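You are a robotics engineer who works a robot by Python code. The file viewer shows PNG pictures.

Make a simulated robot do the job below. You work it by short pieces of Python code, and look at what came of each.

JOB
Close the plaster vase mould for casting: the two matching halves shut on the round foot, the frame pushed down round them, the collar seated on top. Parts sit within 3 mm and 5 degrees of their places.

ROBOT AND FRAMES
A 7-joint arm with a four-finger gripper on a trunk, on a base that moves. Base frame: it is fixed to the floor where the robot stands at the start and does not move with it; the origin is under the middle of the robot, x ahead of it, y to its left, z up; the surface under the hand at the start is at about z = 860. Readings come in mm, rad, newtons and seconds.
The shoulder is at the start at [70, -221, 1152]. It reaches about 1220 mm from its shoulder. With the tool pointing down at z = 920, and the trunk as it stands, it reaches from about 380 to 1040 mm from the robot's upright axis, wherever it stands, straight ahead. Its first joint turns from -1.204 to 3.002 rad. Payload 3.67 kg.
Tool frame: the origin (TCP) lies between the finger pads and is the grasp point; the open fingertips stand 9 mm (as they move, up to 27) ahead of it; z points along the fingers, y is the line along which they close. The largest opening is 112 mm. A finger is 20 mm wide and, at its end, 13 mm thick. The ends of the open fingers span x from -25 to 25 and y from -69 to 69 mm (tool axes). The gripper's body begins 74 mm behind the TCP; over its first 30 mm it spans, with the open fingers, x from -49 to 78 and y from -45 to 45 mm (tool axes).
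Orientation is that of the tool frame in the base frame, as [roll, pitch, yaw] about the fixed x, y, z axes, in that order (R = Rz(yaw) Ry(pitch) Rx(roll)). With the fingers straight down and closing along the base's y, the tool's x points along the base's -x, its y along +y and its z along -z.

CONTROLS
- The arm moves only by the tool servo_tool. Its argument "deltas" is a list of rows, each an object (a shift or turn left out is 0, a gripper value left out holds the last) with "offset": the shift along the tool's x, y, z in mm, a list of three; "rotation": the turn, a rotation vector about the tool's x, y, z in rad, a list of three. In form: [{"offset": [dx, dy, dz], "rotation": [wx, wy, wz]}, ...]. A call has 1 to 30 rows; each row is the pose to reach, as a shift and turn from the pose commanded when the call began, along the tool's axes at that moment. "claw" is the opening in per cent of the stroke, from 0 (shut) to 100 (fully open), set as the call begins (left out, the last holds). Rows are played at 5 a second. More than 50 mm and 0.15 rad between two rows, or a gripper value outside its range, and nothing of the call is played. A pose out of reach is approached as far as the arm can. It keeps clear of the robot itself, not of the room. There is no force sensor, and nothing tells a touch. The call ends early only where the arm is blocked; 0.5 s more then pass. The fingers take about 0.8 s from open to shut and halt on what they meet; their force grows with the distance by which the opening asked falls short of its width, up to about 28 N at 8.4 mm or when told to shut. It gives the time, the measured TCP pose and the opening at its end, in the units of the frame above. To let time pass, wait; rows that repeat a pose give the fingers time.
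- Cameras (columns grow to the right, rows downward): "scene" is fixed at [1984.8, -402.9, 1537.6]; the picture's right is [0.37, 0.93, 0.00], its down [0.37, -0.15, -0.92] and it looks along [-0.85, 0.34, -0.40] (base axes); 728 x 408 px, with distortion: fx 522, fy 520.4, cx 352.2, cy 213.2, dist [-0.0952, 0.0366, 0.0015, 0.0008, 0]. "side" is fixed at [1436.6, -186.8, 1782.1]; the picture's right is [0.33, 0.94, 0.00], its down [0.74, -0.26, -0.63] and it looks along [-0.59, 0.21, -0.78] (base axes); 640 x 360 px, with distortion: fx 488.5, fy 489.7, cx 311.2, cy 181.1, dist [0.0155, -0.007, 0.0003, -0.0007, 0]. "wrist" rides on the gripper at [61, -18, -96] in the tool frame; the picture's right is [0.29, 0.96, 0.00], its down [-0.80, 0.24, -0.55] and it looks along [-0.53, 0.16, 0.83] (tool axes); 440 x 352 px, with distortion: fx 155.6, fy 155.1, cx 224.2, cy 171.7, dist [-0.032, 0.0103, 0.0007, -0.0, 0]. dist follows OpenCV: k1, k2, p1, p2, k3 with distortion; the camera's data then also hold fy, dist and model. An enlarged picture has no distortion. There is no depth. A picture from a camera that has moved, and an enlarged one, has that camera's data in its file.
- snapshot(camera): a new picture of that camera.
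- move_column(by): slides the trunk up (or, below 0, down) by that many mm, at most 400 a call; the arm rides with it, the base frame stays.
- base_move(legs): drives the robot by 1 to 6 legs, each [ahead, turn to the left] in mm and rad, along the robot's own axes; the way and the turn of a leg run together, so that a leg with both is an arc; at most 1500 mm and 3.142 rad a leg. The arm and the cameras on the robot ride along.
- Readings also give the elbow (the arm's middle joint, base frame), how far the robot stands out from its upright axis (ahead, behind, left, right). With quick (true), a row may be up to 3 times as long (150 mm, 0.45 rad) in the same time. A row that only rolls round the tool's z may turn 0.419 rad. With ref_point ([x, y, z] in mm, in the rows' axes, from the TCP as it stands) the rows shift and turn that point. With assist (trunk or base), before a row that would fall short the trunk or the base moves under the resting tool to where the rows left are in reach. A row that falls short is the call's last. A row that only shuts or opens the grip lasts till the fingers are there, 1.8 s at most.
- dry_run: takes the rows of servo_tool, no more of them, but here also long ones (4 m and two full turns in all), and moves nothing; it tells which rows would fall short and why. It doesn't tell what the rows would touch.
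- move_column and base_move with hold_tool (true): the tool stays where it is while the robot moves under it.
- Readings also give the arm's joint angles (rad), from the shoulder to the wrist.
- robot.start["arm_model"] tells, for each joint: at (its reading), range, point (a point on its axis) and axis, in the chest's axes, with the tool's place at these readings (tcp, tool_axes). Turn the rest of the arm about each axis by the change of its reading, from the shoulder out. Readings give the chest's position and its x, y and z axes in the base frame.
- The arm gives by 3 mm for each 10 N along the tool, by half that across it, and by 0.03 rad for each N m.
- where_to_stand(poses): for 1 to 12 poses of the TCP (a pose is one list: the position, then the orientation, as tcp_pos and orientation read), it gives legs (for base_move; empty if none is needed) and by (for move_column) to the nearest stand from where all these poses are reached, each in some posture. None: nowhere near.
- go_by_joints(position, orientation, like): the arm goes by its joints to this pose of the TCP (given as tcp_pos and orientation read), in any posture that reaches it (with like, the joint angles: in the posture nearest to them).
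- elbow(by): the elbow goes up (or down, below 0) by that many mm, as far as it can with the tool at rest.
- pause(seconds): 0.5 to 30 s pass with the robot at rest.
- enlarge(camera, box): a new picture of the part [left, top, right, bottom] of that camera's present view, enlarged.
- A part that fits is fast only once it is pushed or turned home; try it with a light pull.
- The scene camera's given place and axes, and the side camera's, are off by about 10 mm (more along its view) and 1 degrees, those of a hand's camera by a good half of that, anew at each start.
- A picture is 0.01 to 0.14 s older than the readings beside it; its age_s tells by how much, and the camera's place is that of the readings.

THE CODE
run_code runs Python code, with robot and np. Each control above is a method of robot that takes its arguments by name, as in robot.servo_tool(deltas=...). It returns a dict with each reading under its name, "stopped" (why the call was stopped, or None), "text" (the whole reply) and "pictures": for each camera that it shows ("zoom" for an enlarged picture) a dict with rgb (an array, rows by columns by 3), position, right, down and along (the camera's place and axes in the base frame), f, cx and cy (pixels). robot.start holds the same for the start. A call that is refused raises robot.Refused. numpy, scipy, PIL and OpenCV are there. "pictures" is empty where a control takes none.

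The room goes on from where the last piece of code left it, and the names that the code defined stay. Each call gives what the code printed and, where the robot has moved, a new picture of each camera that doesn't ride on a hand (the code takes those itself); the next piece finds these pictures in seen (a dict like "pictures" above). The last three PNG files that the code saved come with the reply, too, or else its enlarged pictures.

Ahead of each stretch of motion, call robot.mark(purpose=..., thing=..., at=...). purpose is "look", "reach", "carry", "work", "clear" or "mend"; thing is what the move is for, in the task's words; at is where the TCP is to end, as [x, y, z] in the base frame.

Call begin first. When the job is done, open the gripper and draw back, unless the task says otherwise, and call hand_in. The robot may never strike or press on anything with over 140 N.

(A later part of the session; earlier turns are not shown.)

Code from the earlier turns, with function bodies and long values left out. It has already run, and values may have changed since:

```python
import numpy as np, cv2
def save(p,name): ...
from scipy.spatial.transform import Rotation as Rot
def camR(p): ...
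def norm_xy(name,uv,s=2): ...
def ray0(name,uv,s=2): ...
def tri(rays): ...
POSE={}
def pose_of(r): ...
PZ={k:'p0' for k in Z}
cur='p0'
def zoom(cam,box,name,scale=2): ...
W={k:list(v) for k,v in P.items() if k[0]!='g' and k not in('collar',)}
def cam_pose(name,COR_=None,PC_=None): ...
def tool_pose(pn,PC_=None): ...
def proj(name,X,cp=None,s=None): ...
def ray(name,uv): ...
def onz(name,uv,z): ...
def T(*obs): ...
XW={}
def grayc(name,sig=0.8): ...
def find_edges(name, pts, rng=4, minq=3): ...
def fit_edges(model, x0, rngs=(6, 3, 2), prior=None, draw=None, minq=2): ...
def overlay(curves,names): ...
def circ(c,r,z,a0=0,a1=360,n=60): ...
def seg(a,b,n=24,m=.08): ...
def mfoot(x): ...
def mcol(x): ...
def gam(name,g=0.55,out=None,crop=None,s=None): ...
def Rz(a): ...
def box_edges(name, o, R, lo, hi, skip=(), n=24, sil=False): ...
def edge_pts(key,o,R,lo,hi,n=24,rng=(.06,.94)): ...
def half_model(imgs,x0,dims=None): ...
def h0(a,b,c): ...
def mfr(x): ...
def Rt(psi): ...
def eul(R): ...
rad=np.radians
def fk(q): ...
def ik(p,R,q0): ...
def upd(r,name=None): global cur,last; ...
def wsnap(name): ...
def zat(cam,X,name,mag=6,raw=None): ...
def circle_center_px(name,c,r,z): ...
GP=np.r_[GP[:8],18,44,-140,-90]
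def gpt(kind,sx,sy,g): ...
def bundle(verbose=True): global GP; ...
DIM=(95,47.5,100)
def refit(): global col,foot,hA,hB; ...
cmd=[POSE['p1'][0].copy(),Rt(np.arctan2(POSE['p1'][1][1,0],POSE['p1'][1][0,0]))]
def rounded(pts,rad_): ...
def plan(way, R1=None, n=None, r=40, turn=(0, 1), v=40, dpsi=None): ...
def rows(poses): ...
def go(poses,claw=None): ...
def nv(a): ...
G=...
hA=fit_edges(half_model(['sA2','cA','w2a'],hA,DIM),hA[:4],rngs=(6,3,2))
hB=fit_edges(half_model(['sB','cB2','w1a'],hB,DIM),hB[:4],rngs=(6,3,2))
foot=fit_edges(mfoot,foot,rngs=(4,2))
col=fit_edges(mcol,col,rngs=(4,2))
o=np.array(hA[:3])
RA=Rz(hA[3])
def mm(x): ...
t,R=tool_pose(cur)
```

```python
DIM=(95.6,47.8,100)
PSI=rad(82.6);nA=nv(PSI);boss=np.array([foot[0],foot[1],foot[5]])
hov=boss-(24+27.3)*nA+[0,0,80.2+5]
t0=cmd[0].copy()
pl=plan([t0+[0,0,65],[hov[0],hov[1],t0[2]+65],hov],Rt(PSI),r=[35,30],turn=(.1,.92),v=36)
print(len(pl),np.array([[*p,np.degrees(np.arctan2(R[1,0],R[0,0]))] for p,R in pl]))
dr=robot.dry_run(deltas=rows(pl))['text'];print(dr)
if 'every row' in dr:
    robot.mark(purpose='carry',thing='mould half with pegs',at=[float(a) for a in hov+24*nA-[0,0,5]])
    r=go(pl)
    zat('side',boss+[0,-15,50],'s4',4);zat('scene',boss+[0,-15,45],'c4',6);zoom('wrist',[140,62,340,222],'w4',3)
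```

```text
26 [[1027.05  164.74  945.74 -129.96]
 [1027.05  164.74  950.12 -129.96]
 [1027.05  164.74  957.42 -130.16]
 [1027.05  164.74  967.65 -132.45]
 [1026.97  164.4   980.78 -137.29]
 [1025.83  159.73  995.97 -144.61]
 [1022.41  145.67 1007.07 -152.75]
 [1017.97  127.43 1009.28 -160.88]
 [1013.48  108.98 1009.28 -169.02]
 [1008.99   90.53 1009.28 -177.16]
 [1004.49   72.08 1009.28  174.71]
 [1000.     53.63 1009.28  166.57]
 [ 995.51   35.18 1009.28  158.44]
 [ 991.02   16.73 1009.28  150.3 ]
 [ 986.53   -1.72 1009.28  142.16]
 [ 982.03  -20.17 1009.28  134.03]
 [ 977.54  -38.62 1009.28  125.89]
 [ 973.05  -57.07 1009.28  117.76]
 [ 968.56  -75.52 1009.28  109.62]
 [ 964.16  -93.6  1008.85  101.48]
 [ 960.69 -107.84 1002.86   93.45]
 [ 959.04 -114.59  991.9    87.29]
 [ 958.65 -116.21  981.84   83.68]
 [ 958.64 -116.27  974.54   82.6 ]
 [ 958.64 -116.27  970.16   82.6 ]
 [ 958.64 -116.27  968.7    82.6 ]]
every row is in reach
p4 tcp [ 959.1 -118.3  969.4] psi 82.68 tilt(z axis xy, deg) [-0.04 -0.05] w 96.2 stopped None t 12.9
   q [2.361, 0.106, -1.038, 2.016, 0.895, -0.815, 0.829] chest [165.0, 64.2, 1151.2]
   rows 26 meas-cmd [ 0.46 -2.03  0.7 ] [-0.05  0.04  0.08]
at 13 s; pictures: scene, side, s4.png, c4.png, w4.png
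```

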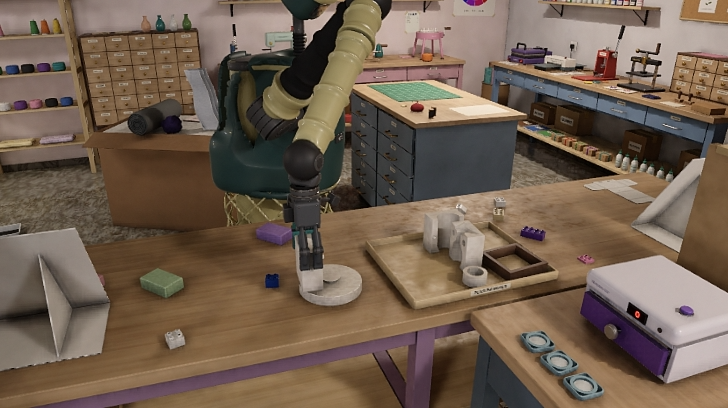

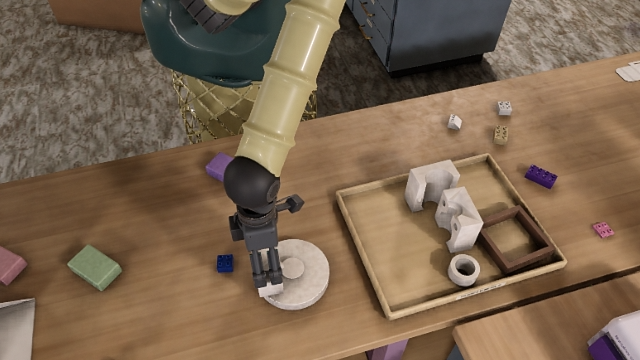

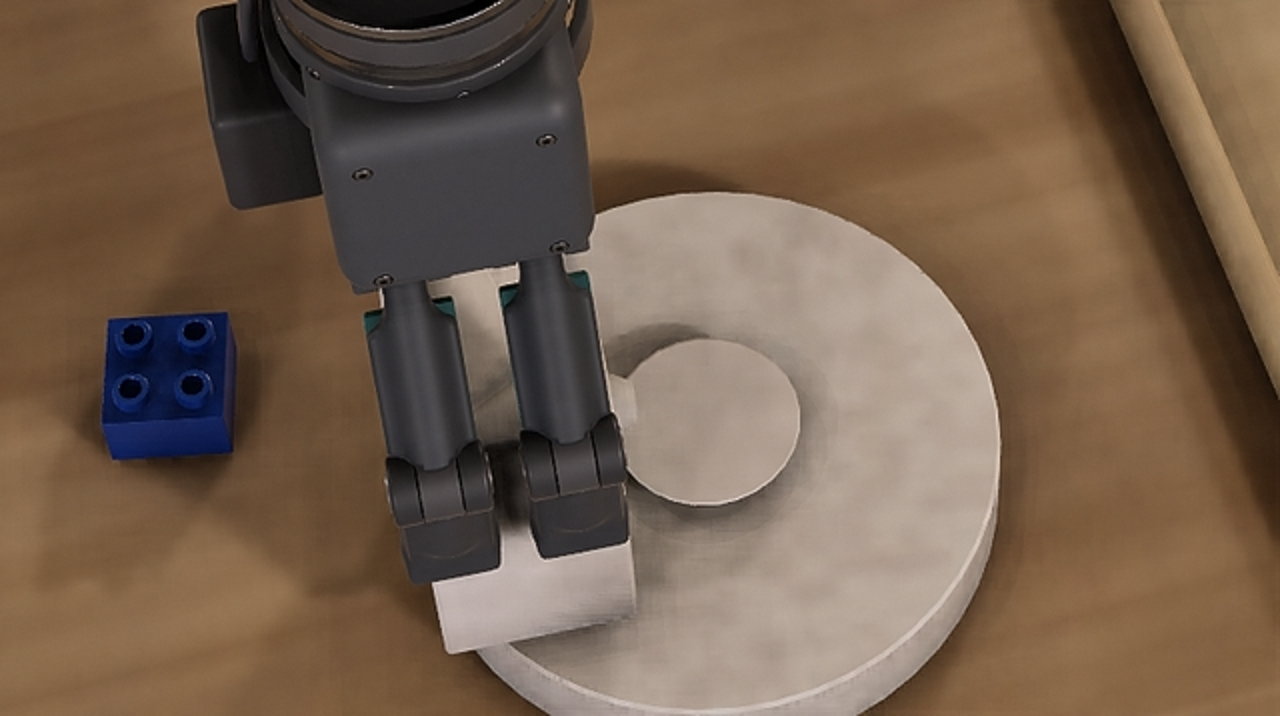

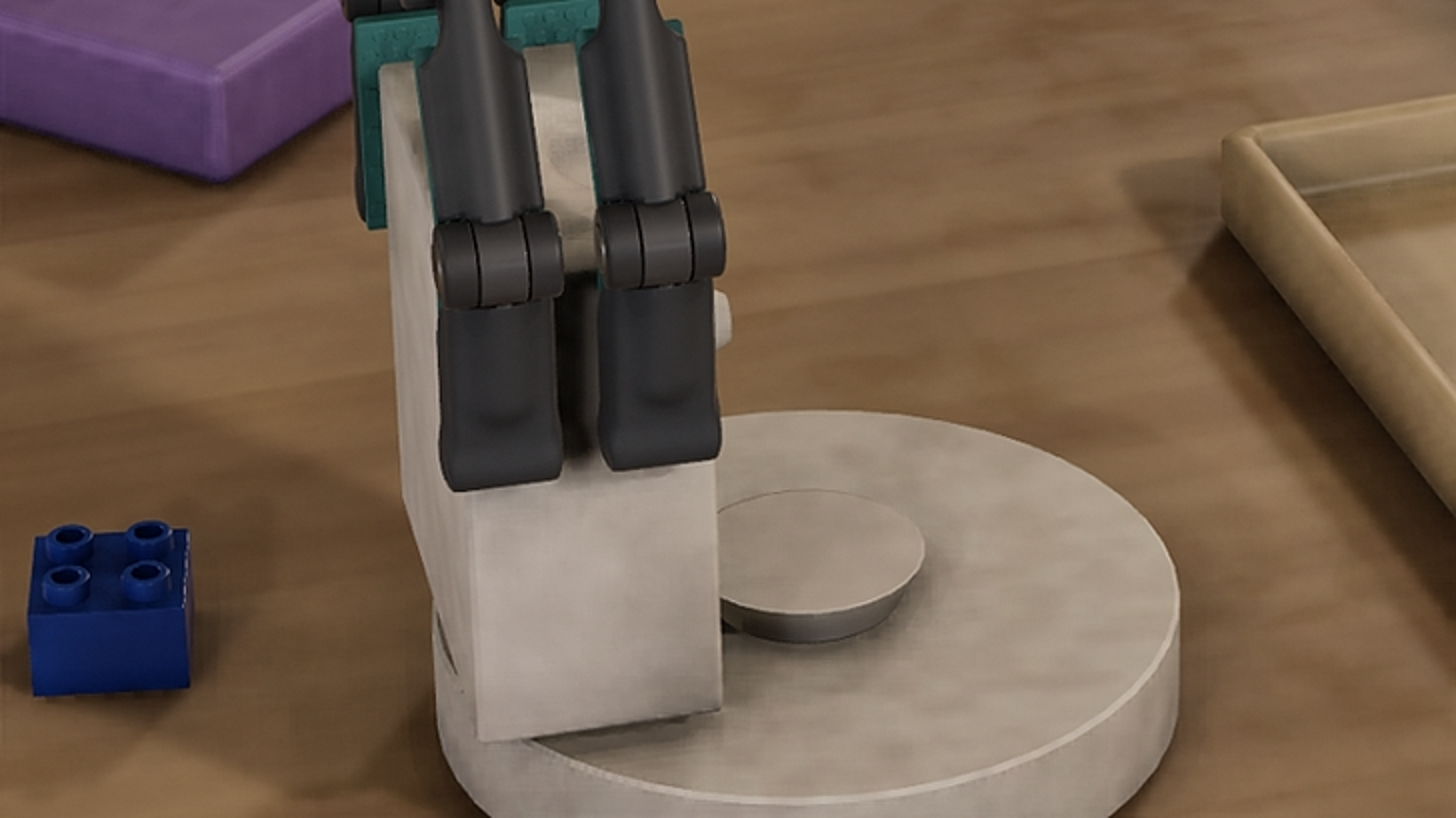

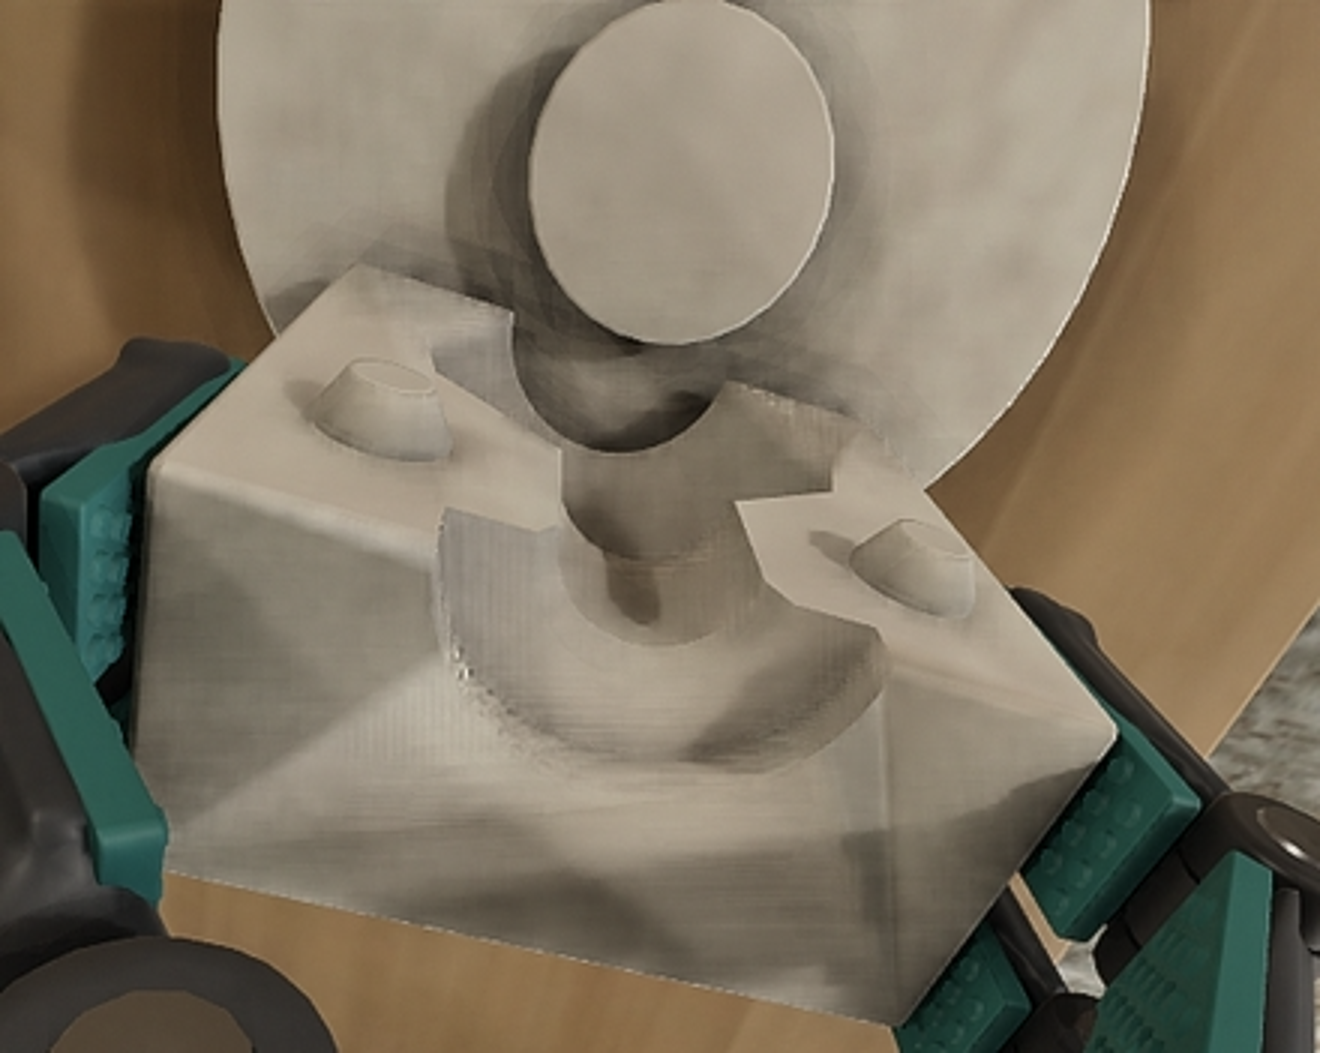

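```python
G+=[('s4','su',-1,1,(362,174)),('s4','su',1,1,(546,140)),('s4','sl',-1,1,(384,280)),('s4','sl',1,1,(560,246))]
zat('scene',POSE[cur][0]+[0,0,60],'cG4',6)
W['boss'].append(('w4',circle_center_px('w4',foot[:2],23.8,foot[3])))
bundle()
foot=fit_edges(mfoot,foot,rngs=(4,2))
def hpose(x):return np.array(x[:3]),Rot.from_rotvec([x[4],x[5],0]).as_matrix()@Rz(x[3])
def half6(spec,dims=None):
    def m(x):
        L,D,H=dims or DIM;o,R=hpose(x);out=[]
        for n,k,rg in spec:
            if k=='arc':
                a=np.radians(np.linspace(100,260,30));out.append((n,o+np.c_[19.5*np.cos(a),19.5*np.sin(a),0*a]@R.T))
            else:out.append((n,edge_pts(k,o,R,[-D,-L/2,0],[0,L/2,H],20,rg)))
        return out
    return m
# local: x=split normal, y=left of it, z up. key=(axis,s_j,s_k)
full=(.06,.94)
spec=[('w4','arc',0),('w4',(1,0,1),(.1,.9)),('w4',(0,0,1),full),('w4',(0,1,1),(.35,.94)),('w4',(2,1,1),(.1,.95)),('w4',(2,1,0),(.3,.95)),('w4',(1,1,0),(.73,.97)),
 ('c4',(0,0,0),full),('c4',(2,1,0),(.03,.55)),('c4',(2,0,1),(.05,.95)),('c4',(1,0,0),(.5,.95)),('c4',(2,0,0),(.03,.5)),
 ('s4',(0,0,0),full),('s4',(2,1,0),(.03,.45)),('s4',(2,0,0),(.03,.45))]
t,R=tool_pose(cur);o=t+R@[27.3,.2,80.2]
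a6=fit_edges(half6(spec),[*o,rad(82.7),0,0],rngs=(6,3,2),draw=['c4','w4'])
boss=np.array([foot[0],foot[1],foot[5]])
print('yaw,tilt',np.degrees(a6[3:]),'boss in half frame',Rz(a6[3]).T@(boss-a6[:3]),'A in tool',R.T@(a6[:3]-t))
```

```text
fit [966.89 -64.75  23.85] med 0.01 n 54
cost 49.77274817042583 n 234
side [-0.78  4.97  3.67] [ 0.14 -0.13  0.37]
scene [-5.52  0.87 -2.1 ] [-0.35 -0.28  0.07]
wrist [-2.78 -0.75 -6.73] [-0.17 -0.4  -0.13]
GP [  25.25   25.54   28.1   -76.81   69.22  -38.93   55.97    9.02   19.02   40.96 -127.97  -85.92]
p0 [-0.   -0.14  0.13] [-0.01  0.07  0.04]
p1 [ 0.26 -0.22 -0.36] [-0.01 -0.02 -0.02]
p2 [0.06 0.39 0.16] [ 0.04 -0.09 -0.1 ]
p4 [-0.32  0.01  0.06] [-0.07  0.03  0.05]
('C4', 'w0c', array([-5.15, -1.72]))
(('t', 25, 1), 'w0a', array([ 4.65, -8.32]))
(('t', 5, 1), 'w0a', array([ 1.32, -5.14]))
(('t', -5, 1), 'w0a', array([ 3.55, -4.98]))
(('t', 25, -1), 'w0b', array([ 1.96, -6.14]))
(('t', 5, -1), 'w0b', array([-0.02, -5.08]))
(('t', -25, -1), 'cG', array([-0.01, -4.55]))
boss [966.06 -65.31 893.42] [0.38 0.31 0.78]
fit [965.59 -65.39  23.8  893.08  75.03 883.46 859.37  19.49] med 0.23 n 317
fit [961.68 -91.2  888.96   1.44   0.     0.  ] med 0.33 n 244
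yaw,tilt [82.58  0.25  0.02] boss in half frame [26.1  -0.55 -5.5 ] A in tool [27.42 -0.48 80.43]
at 13 s; pictures: cG4.png, o_c4.png, o_w4.png
```

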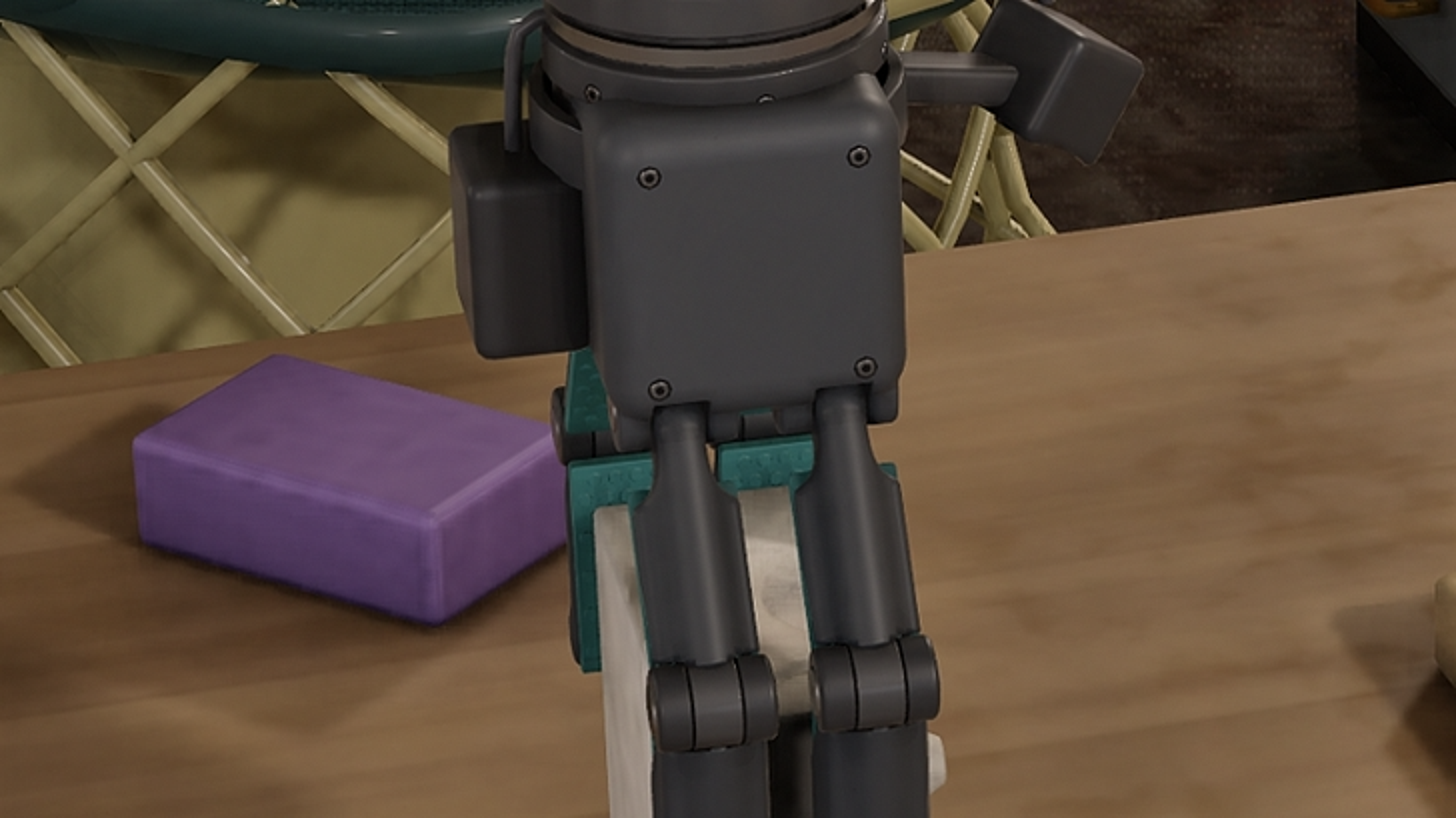

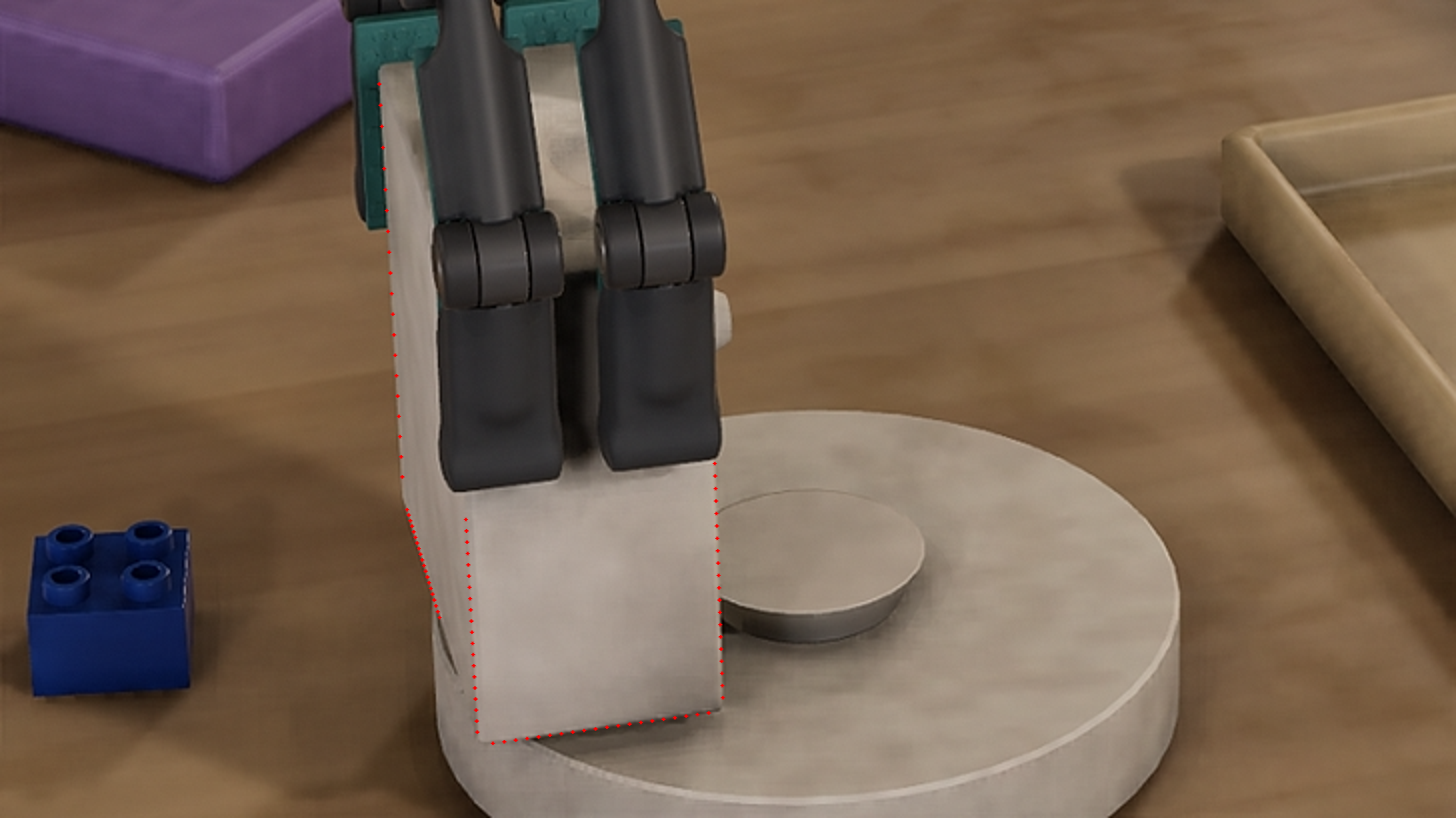

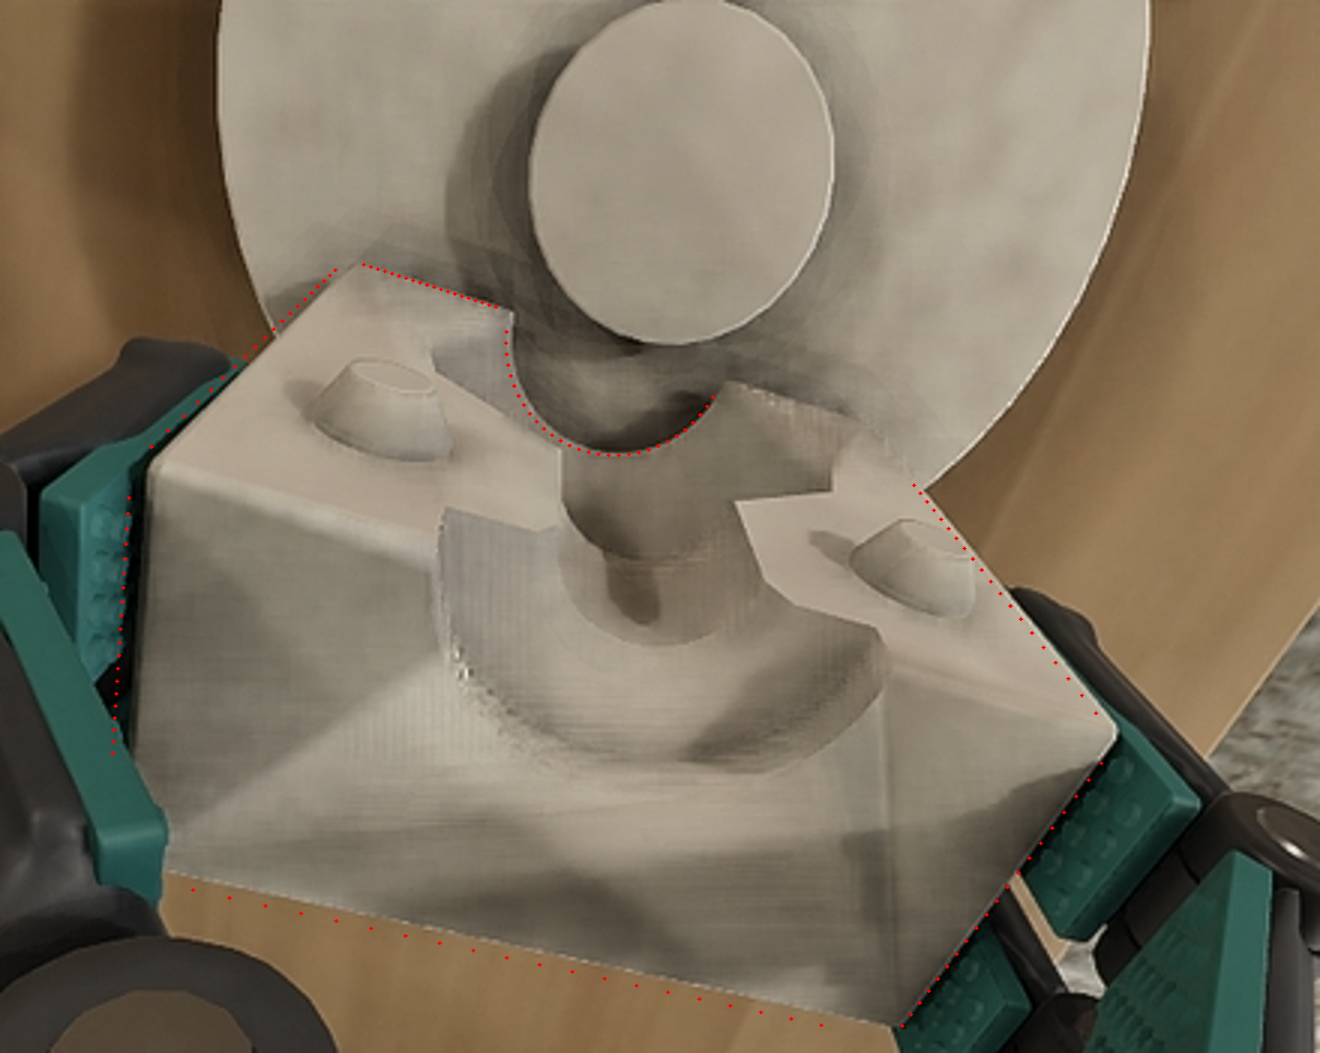

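```python
G+=[('cG4','su',-1,1,(649,177)),('cG4','su',1,1,(859,156)),('cG4','sl',-1,1,(659,390)),('cG4','sl',1,1,(866,367))]
bundle(False);foot=fit_edges(mfoot,foot,rngs=(4,2));boss=np.array([foot[0],foot[1],foot[5]])
def redge(name,key,o,R,lo,hi,n=20,rg=(.06,.94),c=1.0,camo=None):
    lo=np.array(lo,float);hi=np.array(hi,float)
    p=edge_pts(key,o,R,lo+c,hi-c,n,rg);ax,sj,sk=key;j,k=[i for i in range(3) if i!=ax]
    out=R[:,j]*(2*sj-1)+R[:,k]*(2*sk-1);v=(cam_pose(name)[0] if camo is None else camo)-p.mean(0)
    if (v@R[:,j]*(2*sj-1)>0)==(v@R[:,k]*(2*sk-1)>0):return p+c*out/np.sqrt(2)
    m=np.cross(R[:,ax],v);m/=np.linalg.norm(m);return p+c*m*np.sign(m@out)
def half6(spec,free=False,flat=None):
    co={n:cam_pose(n)[0] for n,_,_ in spec}
    def m(x):
        L,D,H,ra=(x[6:10] if free else DIM4)
        o,R=hpose(x if flat is None else [x[0],x[1],flat,x[2],0,0]);out=[]
        for n,k,rg in spec:
            if k=='arc':
                a=np.radians(np.linspace(*(rg or (100,260)),30));out.append((n,o+np.c_[ra*np.cos(a),ra*np.sin(a),0*a]@R.T))
            else:out.append((n,redge(n,k,o,R,[-D,-L/2,0],[0,L/2,H],20,rg,1.0,co[n])))
        return out
    return m
spec=[s for s in spec if s[:2] not in[('w4',(0,1,1)),('c4',(2,0,0))]]
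a=fit_edges(half6(spec,True),[*a6,95,47.5,100,19.5],rngs=(6,3,2),draw=['s4','c4','w4'])
t,R=tool_pose(cur)
print('yaw,tilt',np.degrees(a[3:6]),'boss in half frame',Rz(a[3]).T@(boss-a[:3]),'A in tool',R.T@(a[:3]-t))
bw=fit_edges(lambda x:[('w4',circ(x[:2],x[2],foot[3]))],[foot[0],foot[1],23.8],rngs=(6,3,2))
aw=fit_edges(lambda x:[('w4',circ(x[:2],x[2],a[2],182.6,342.6))],[a[0],a[1],19.5],rngs=(6,3,2))
print(Rz(a[3])[:2,:2].T@(bw[:2]-aw[:2]))
```

```text
fit [965.63 -65.39  23.8  893.24  75.01 883.62 859.51  19.5 ] med 0.24 n 316
fit [962.4  -91.08 888.91   1.44   0.    -0.    94.94  48.22 100.09  18.95] med 0.24 n 230
yaw,tilt [82.54  0.24 -0.28] boss in half frame [25.89  0.13 -5.29] A in tool [27.57  0.29 80.19]
fit [966.28 -64.89  23.77] med 0.01 n 54
fit [962.41 -90.65  19.25] med 0.02 n 60
[26.05 -0.5 ]
at 13 s; pictures: o_s4.png, o_c4.png, o_w4.png
```

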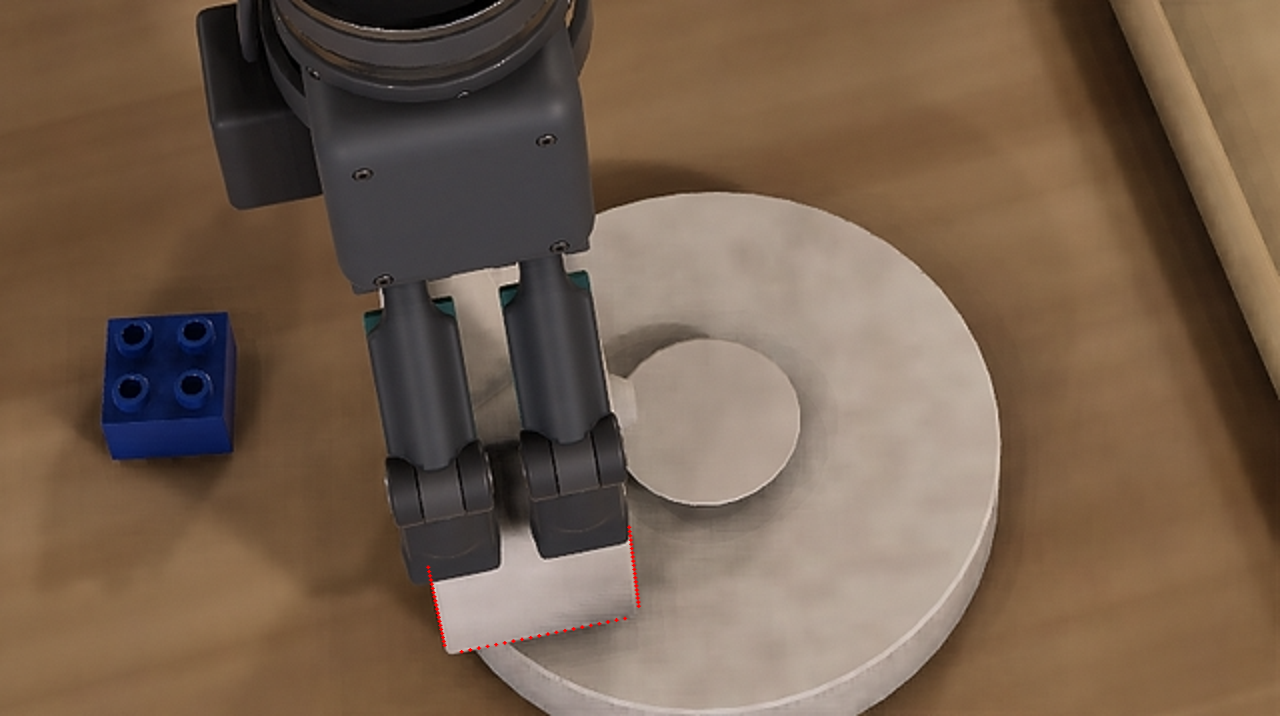

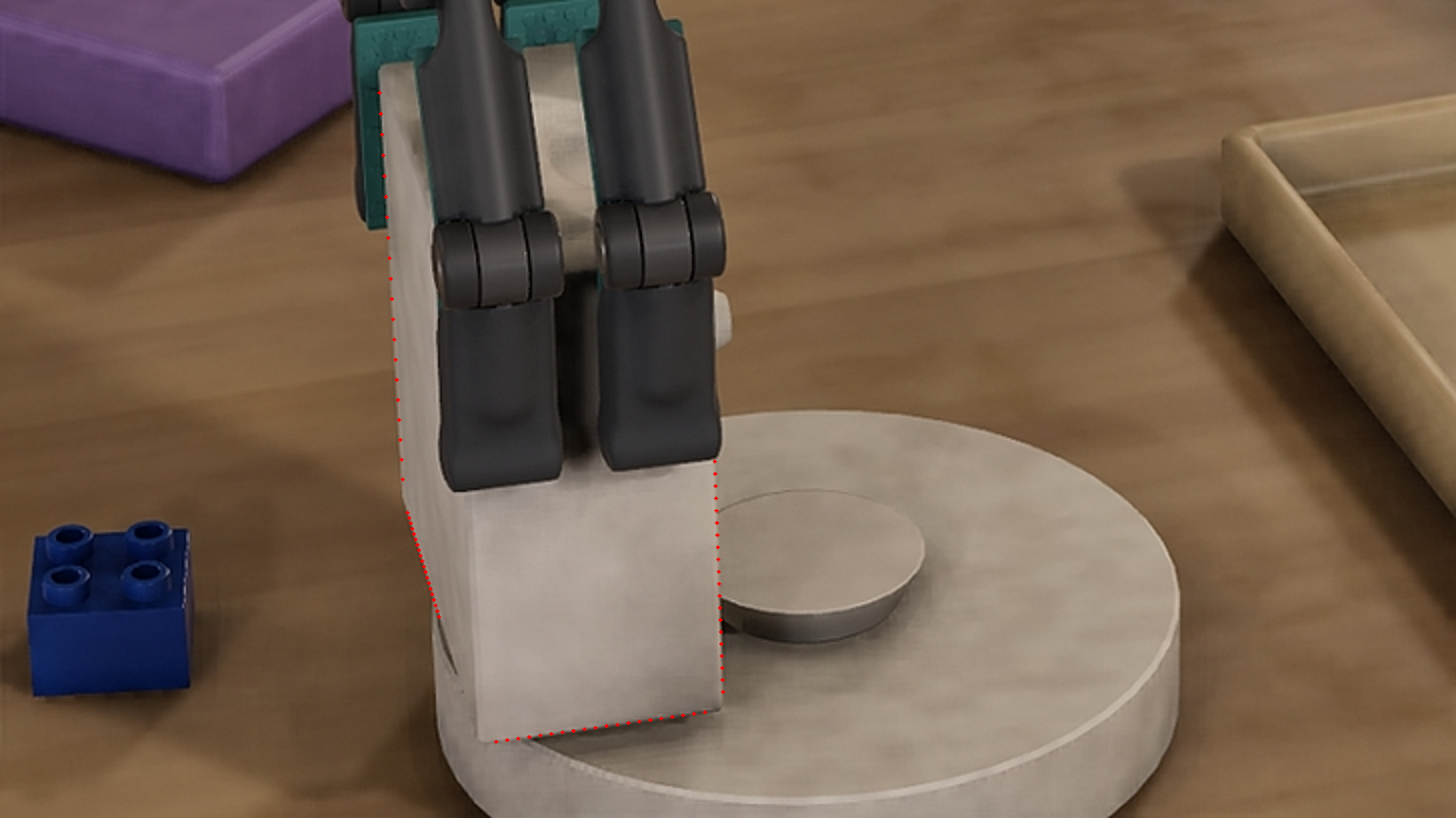

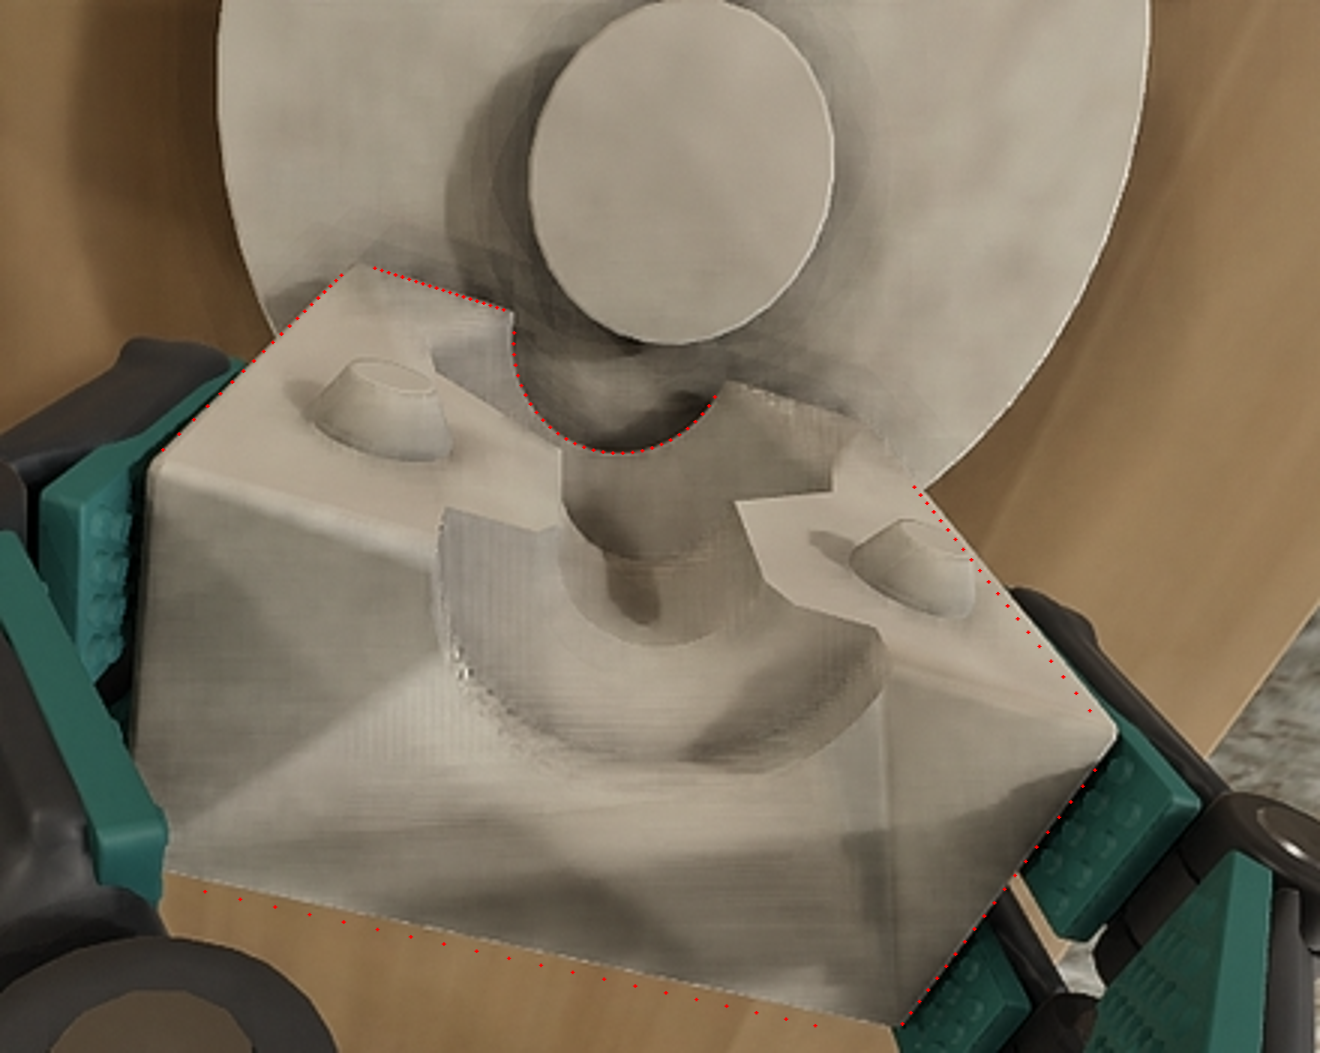

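```python
RA=Rz(a[3]);t0=cmd[0].copy()
p1=t0+RA@[4,-.25,-5.3];p2=t0+RA@[26.1,-.25,-5.4]
robot.mark(purpose='carry',thing='mould half with pegs',at=[float(v) for v in p2])
r=go(plan([p1,p2],r=4,v=6))
zat('side',boss+[0,-5,50],'s5',4);zat('scene',boss+[0,-5,45],'c5',6);zoom('wrist',[140,62,340,222],'w5',3);
```

```text
p5 tcp [961.9 -91.7 964.7] psi 82.79 tilt(z axis xy, deg) [-0.15 -0.04] w 96.2 stopped None t 14.6
   q [2.347, 0.077, -1.005, 2.014, 0.908, -0.815, 0.866] chest [165.1, 64.3, 1151.2]
   rows 7 meas-cmd [-0.37 -1.28  1.4 ] [-0.04  0.15  0.19]
at 15 s; pictures: scene, side, s5.png, c5.png, w5.png
```

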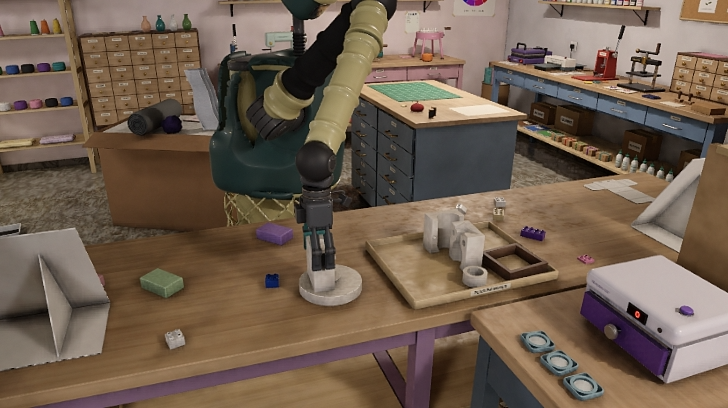

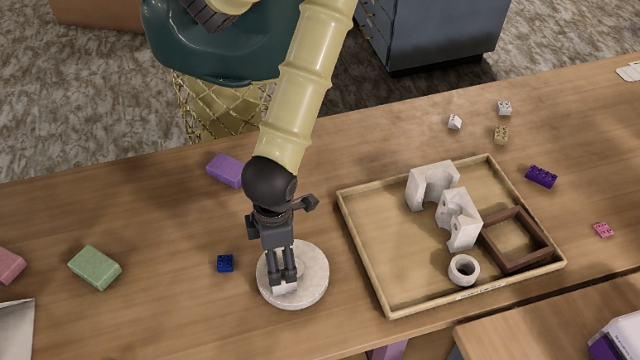

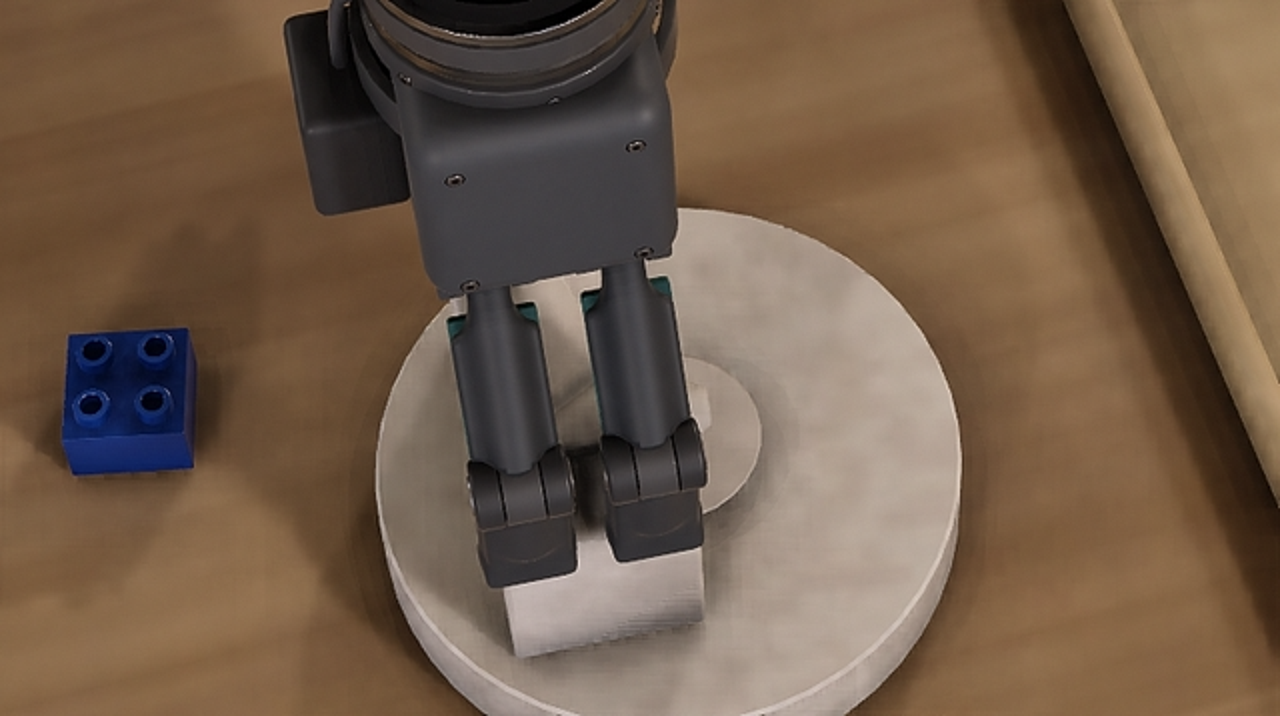

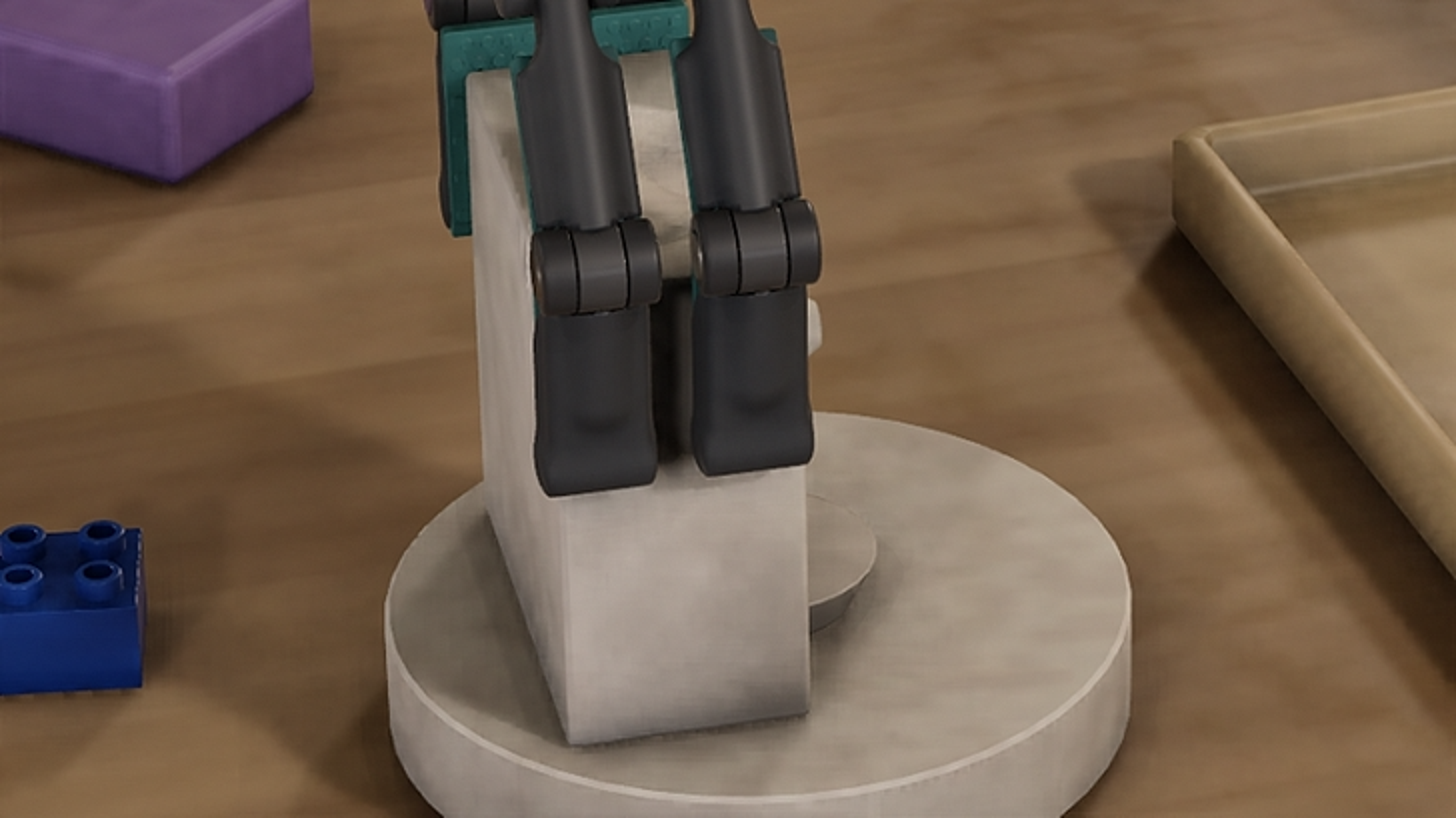

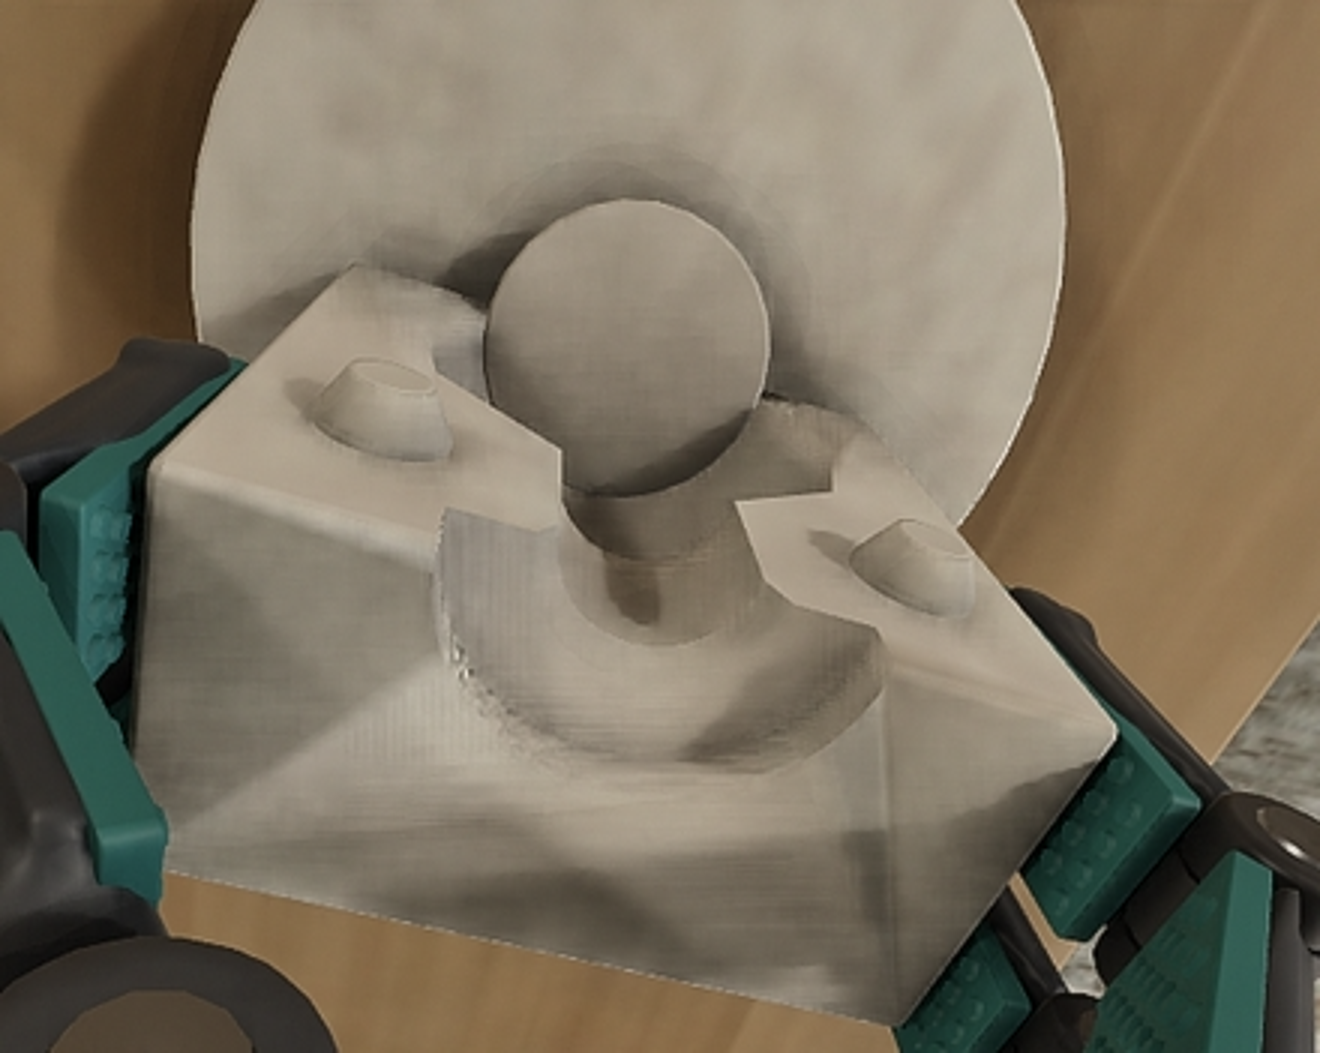

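```python
def foot_fit(L,x0):
    def m(x):
        out=[]
        for n,kind,a0,a1 in L:
            out.append((n,circ(x[:2],*{'b':(foot[2],foot[3]),'t':(foot[4]-1,foot[5]),'e':(foot[4],foot[5]-1),'0':(foot[4],foot[6])}[kind],a0,a1,30)))
        return out
    return fit_edges(m,x0,rngs=(6,3,2))
f5=foot_fit([('s5','t',60,150),('s5','t',-130,-95),('c5','t',100,150),('s5','e',-70,40),('c5','e',-70,40),('s5','b',20,130)],foot[:2])
fw=foot_fit([('w5','b',0,360)],foot[:2])
sp5=[(n.replace('4','5'),k,rg) for n,k,rg in spec if k!='arc']
DIM4=(95.6,47.8,100,19.3)
t,R=tool_pose(cur)
a5=fit_edges(half6(sp5),[*(t+R@[27.5,.3,80.2]),*a[3:6]],rngs=(6,3,2))
print(np.degrees(a5[3:]),'boss in half',Rz(a5[3]).T@(np.r_[f5,foot[5]]-a5[:3]))
# wrist-only: arc centre (fixed in hand) against boss
o4,R4=cam_pose('w4');o5,R5=cam_pose('w5');arc5=o5+R5@R4.T@(np.r_[aw[:2],a[2]]-o4);print(arc5,Rz(a5[3]).T@(np.r_[fw,foot[5]]-arc5))
```

```text
fit [965.47 -65.21] med 0.26 n 148
fit [964.94 -65.16] med 0.09 n 27
fit [965.02 -64.88 883.26   1.45   0.     0.  ] med 0.27 n 209
[82.85  0.08  0.04] boss in half [-0.27 -0.48  0.35]
[964.7  -64.71 884.31] [-0.42 -0.3  -0.7 ]
at 15 s; pictures: none, as the robot has not moved
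```

```python
hB=fit_edges(half_model(['sB','cB2','w1a'],hB,(95,47.5,100)),hB[:4],rngs=(4,2))
gB=np.array([hB[0],hB[1],hB[2]+80])-27*nv(hB[3]);psiB=hB[3]+np.pi;print(gB,np.degrees(psiB))
robot.mark(purpose='clear',thing='mould half with pegs',at=[float(v) for v in cmd[0]+[0,0,60]])
r=go([(cmd[0],cmd[1])],claw=95.5)
tg=gB-[.2,-1.3,0];t0=cmd[0].copy()
pl=plan([[t0[0],t0[1],1030],[tg[0],tg[1],1025],tg],Rt(psiB),r=[28,40],v=40)
print(np.array([p for p,_ in pl]));dr=robot.dry_run(deltas=rows(pl))['text'];print(dr)
if 'every row' in dr and r['grip_width']>104:
    robot.mark(purpose='reach',thing='mould half with sockets',at=[float(v) for v in gB])
    r=go(pl)
    zat('side',boss+[0,-5,50],'s6',4);zat('scene',boss+[0,-5,45],'c6',6)
    t,R=POSE[cur];zat('side',t+R@[0,30,-35],'sG6',3.5);zat('scene',t+R@[0,0,-35],'cG6',4.5);zoom('wrist',[120,72,360,264],'w6',3)
```

```text
fit [984.4  273.64 863.72  -1.7 ] med 0.27 n 520
[987.9  300.42 943.72] 82.53866247968882
p6 tcp [961.6 -91.2 965.1] psi 82.79 tilt(z axis xy, deg) [-0.04 -0.05] w 106.8 stopped None t 15.2
   q [2.347, 0.077, -1.005, 2.014, 0.908, -0.815, 0.866] chest [164.8, 64.4, 1151.2]
   rows 1 meas-cmd [-0.67 -0.78  1.8 ] [-0.05  0.04  0.19]
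[[ 962.27  -90.42  967.54]
 [ 962.27  -90.42  980.26]
 [ 962.27  -90.42 1001.47]
 [ 963.07  -78.14 1026.66]
 [ 965.44  -41.53 1029.38]
 [ 967.91   -3.43 1028.89]
 [ 970.38   34.66 1028.41]
 [ 972.85   72.76 1027.92]
 [ 975.32  110.85 1027.43]
 [ 977.79  148.95 1026.95]
 [ 980.27  187.04 1026.46]
 [ 982.74  225.14 1025.98]
 [ 985.21  263.23 1025.46]
 [ 987.3   295.45 1010.46]
 [ 987.7   301.72  981.9 ]
 [ 987.7   301.72  960.69]
 [ 987.7   301.72  947.96]
 [ 987.7   301.72  943.72]]
every row is in reach
p7 tcp [986.7 300.5 945.3] psi 82.79 tilt(z axis xy, deg) [-0.16 -0.1 ] w 106.8 stopped None t 19.3
   q [2.297, -0.178, -0.518, 1.71, 0.695, -0.829, 1.688] chest [164.6, 64.5, 1151.1]
   rows 18 meas-cmd [-1.   -1.22  1.58] [-0.09  0.16  0.25]
at 19 s; pictures: scene, side, sG6.png, cG6.png, w6.png
```

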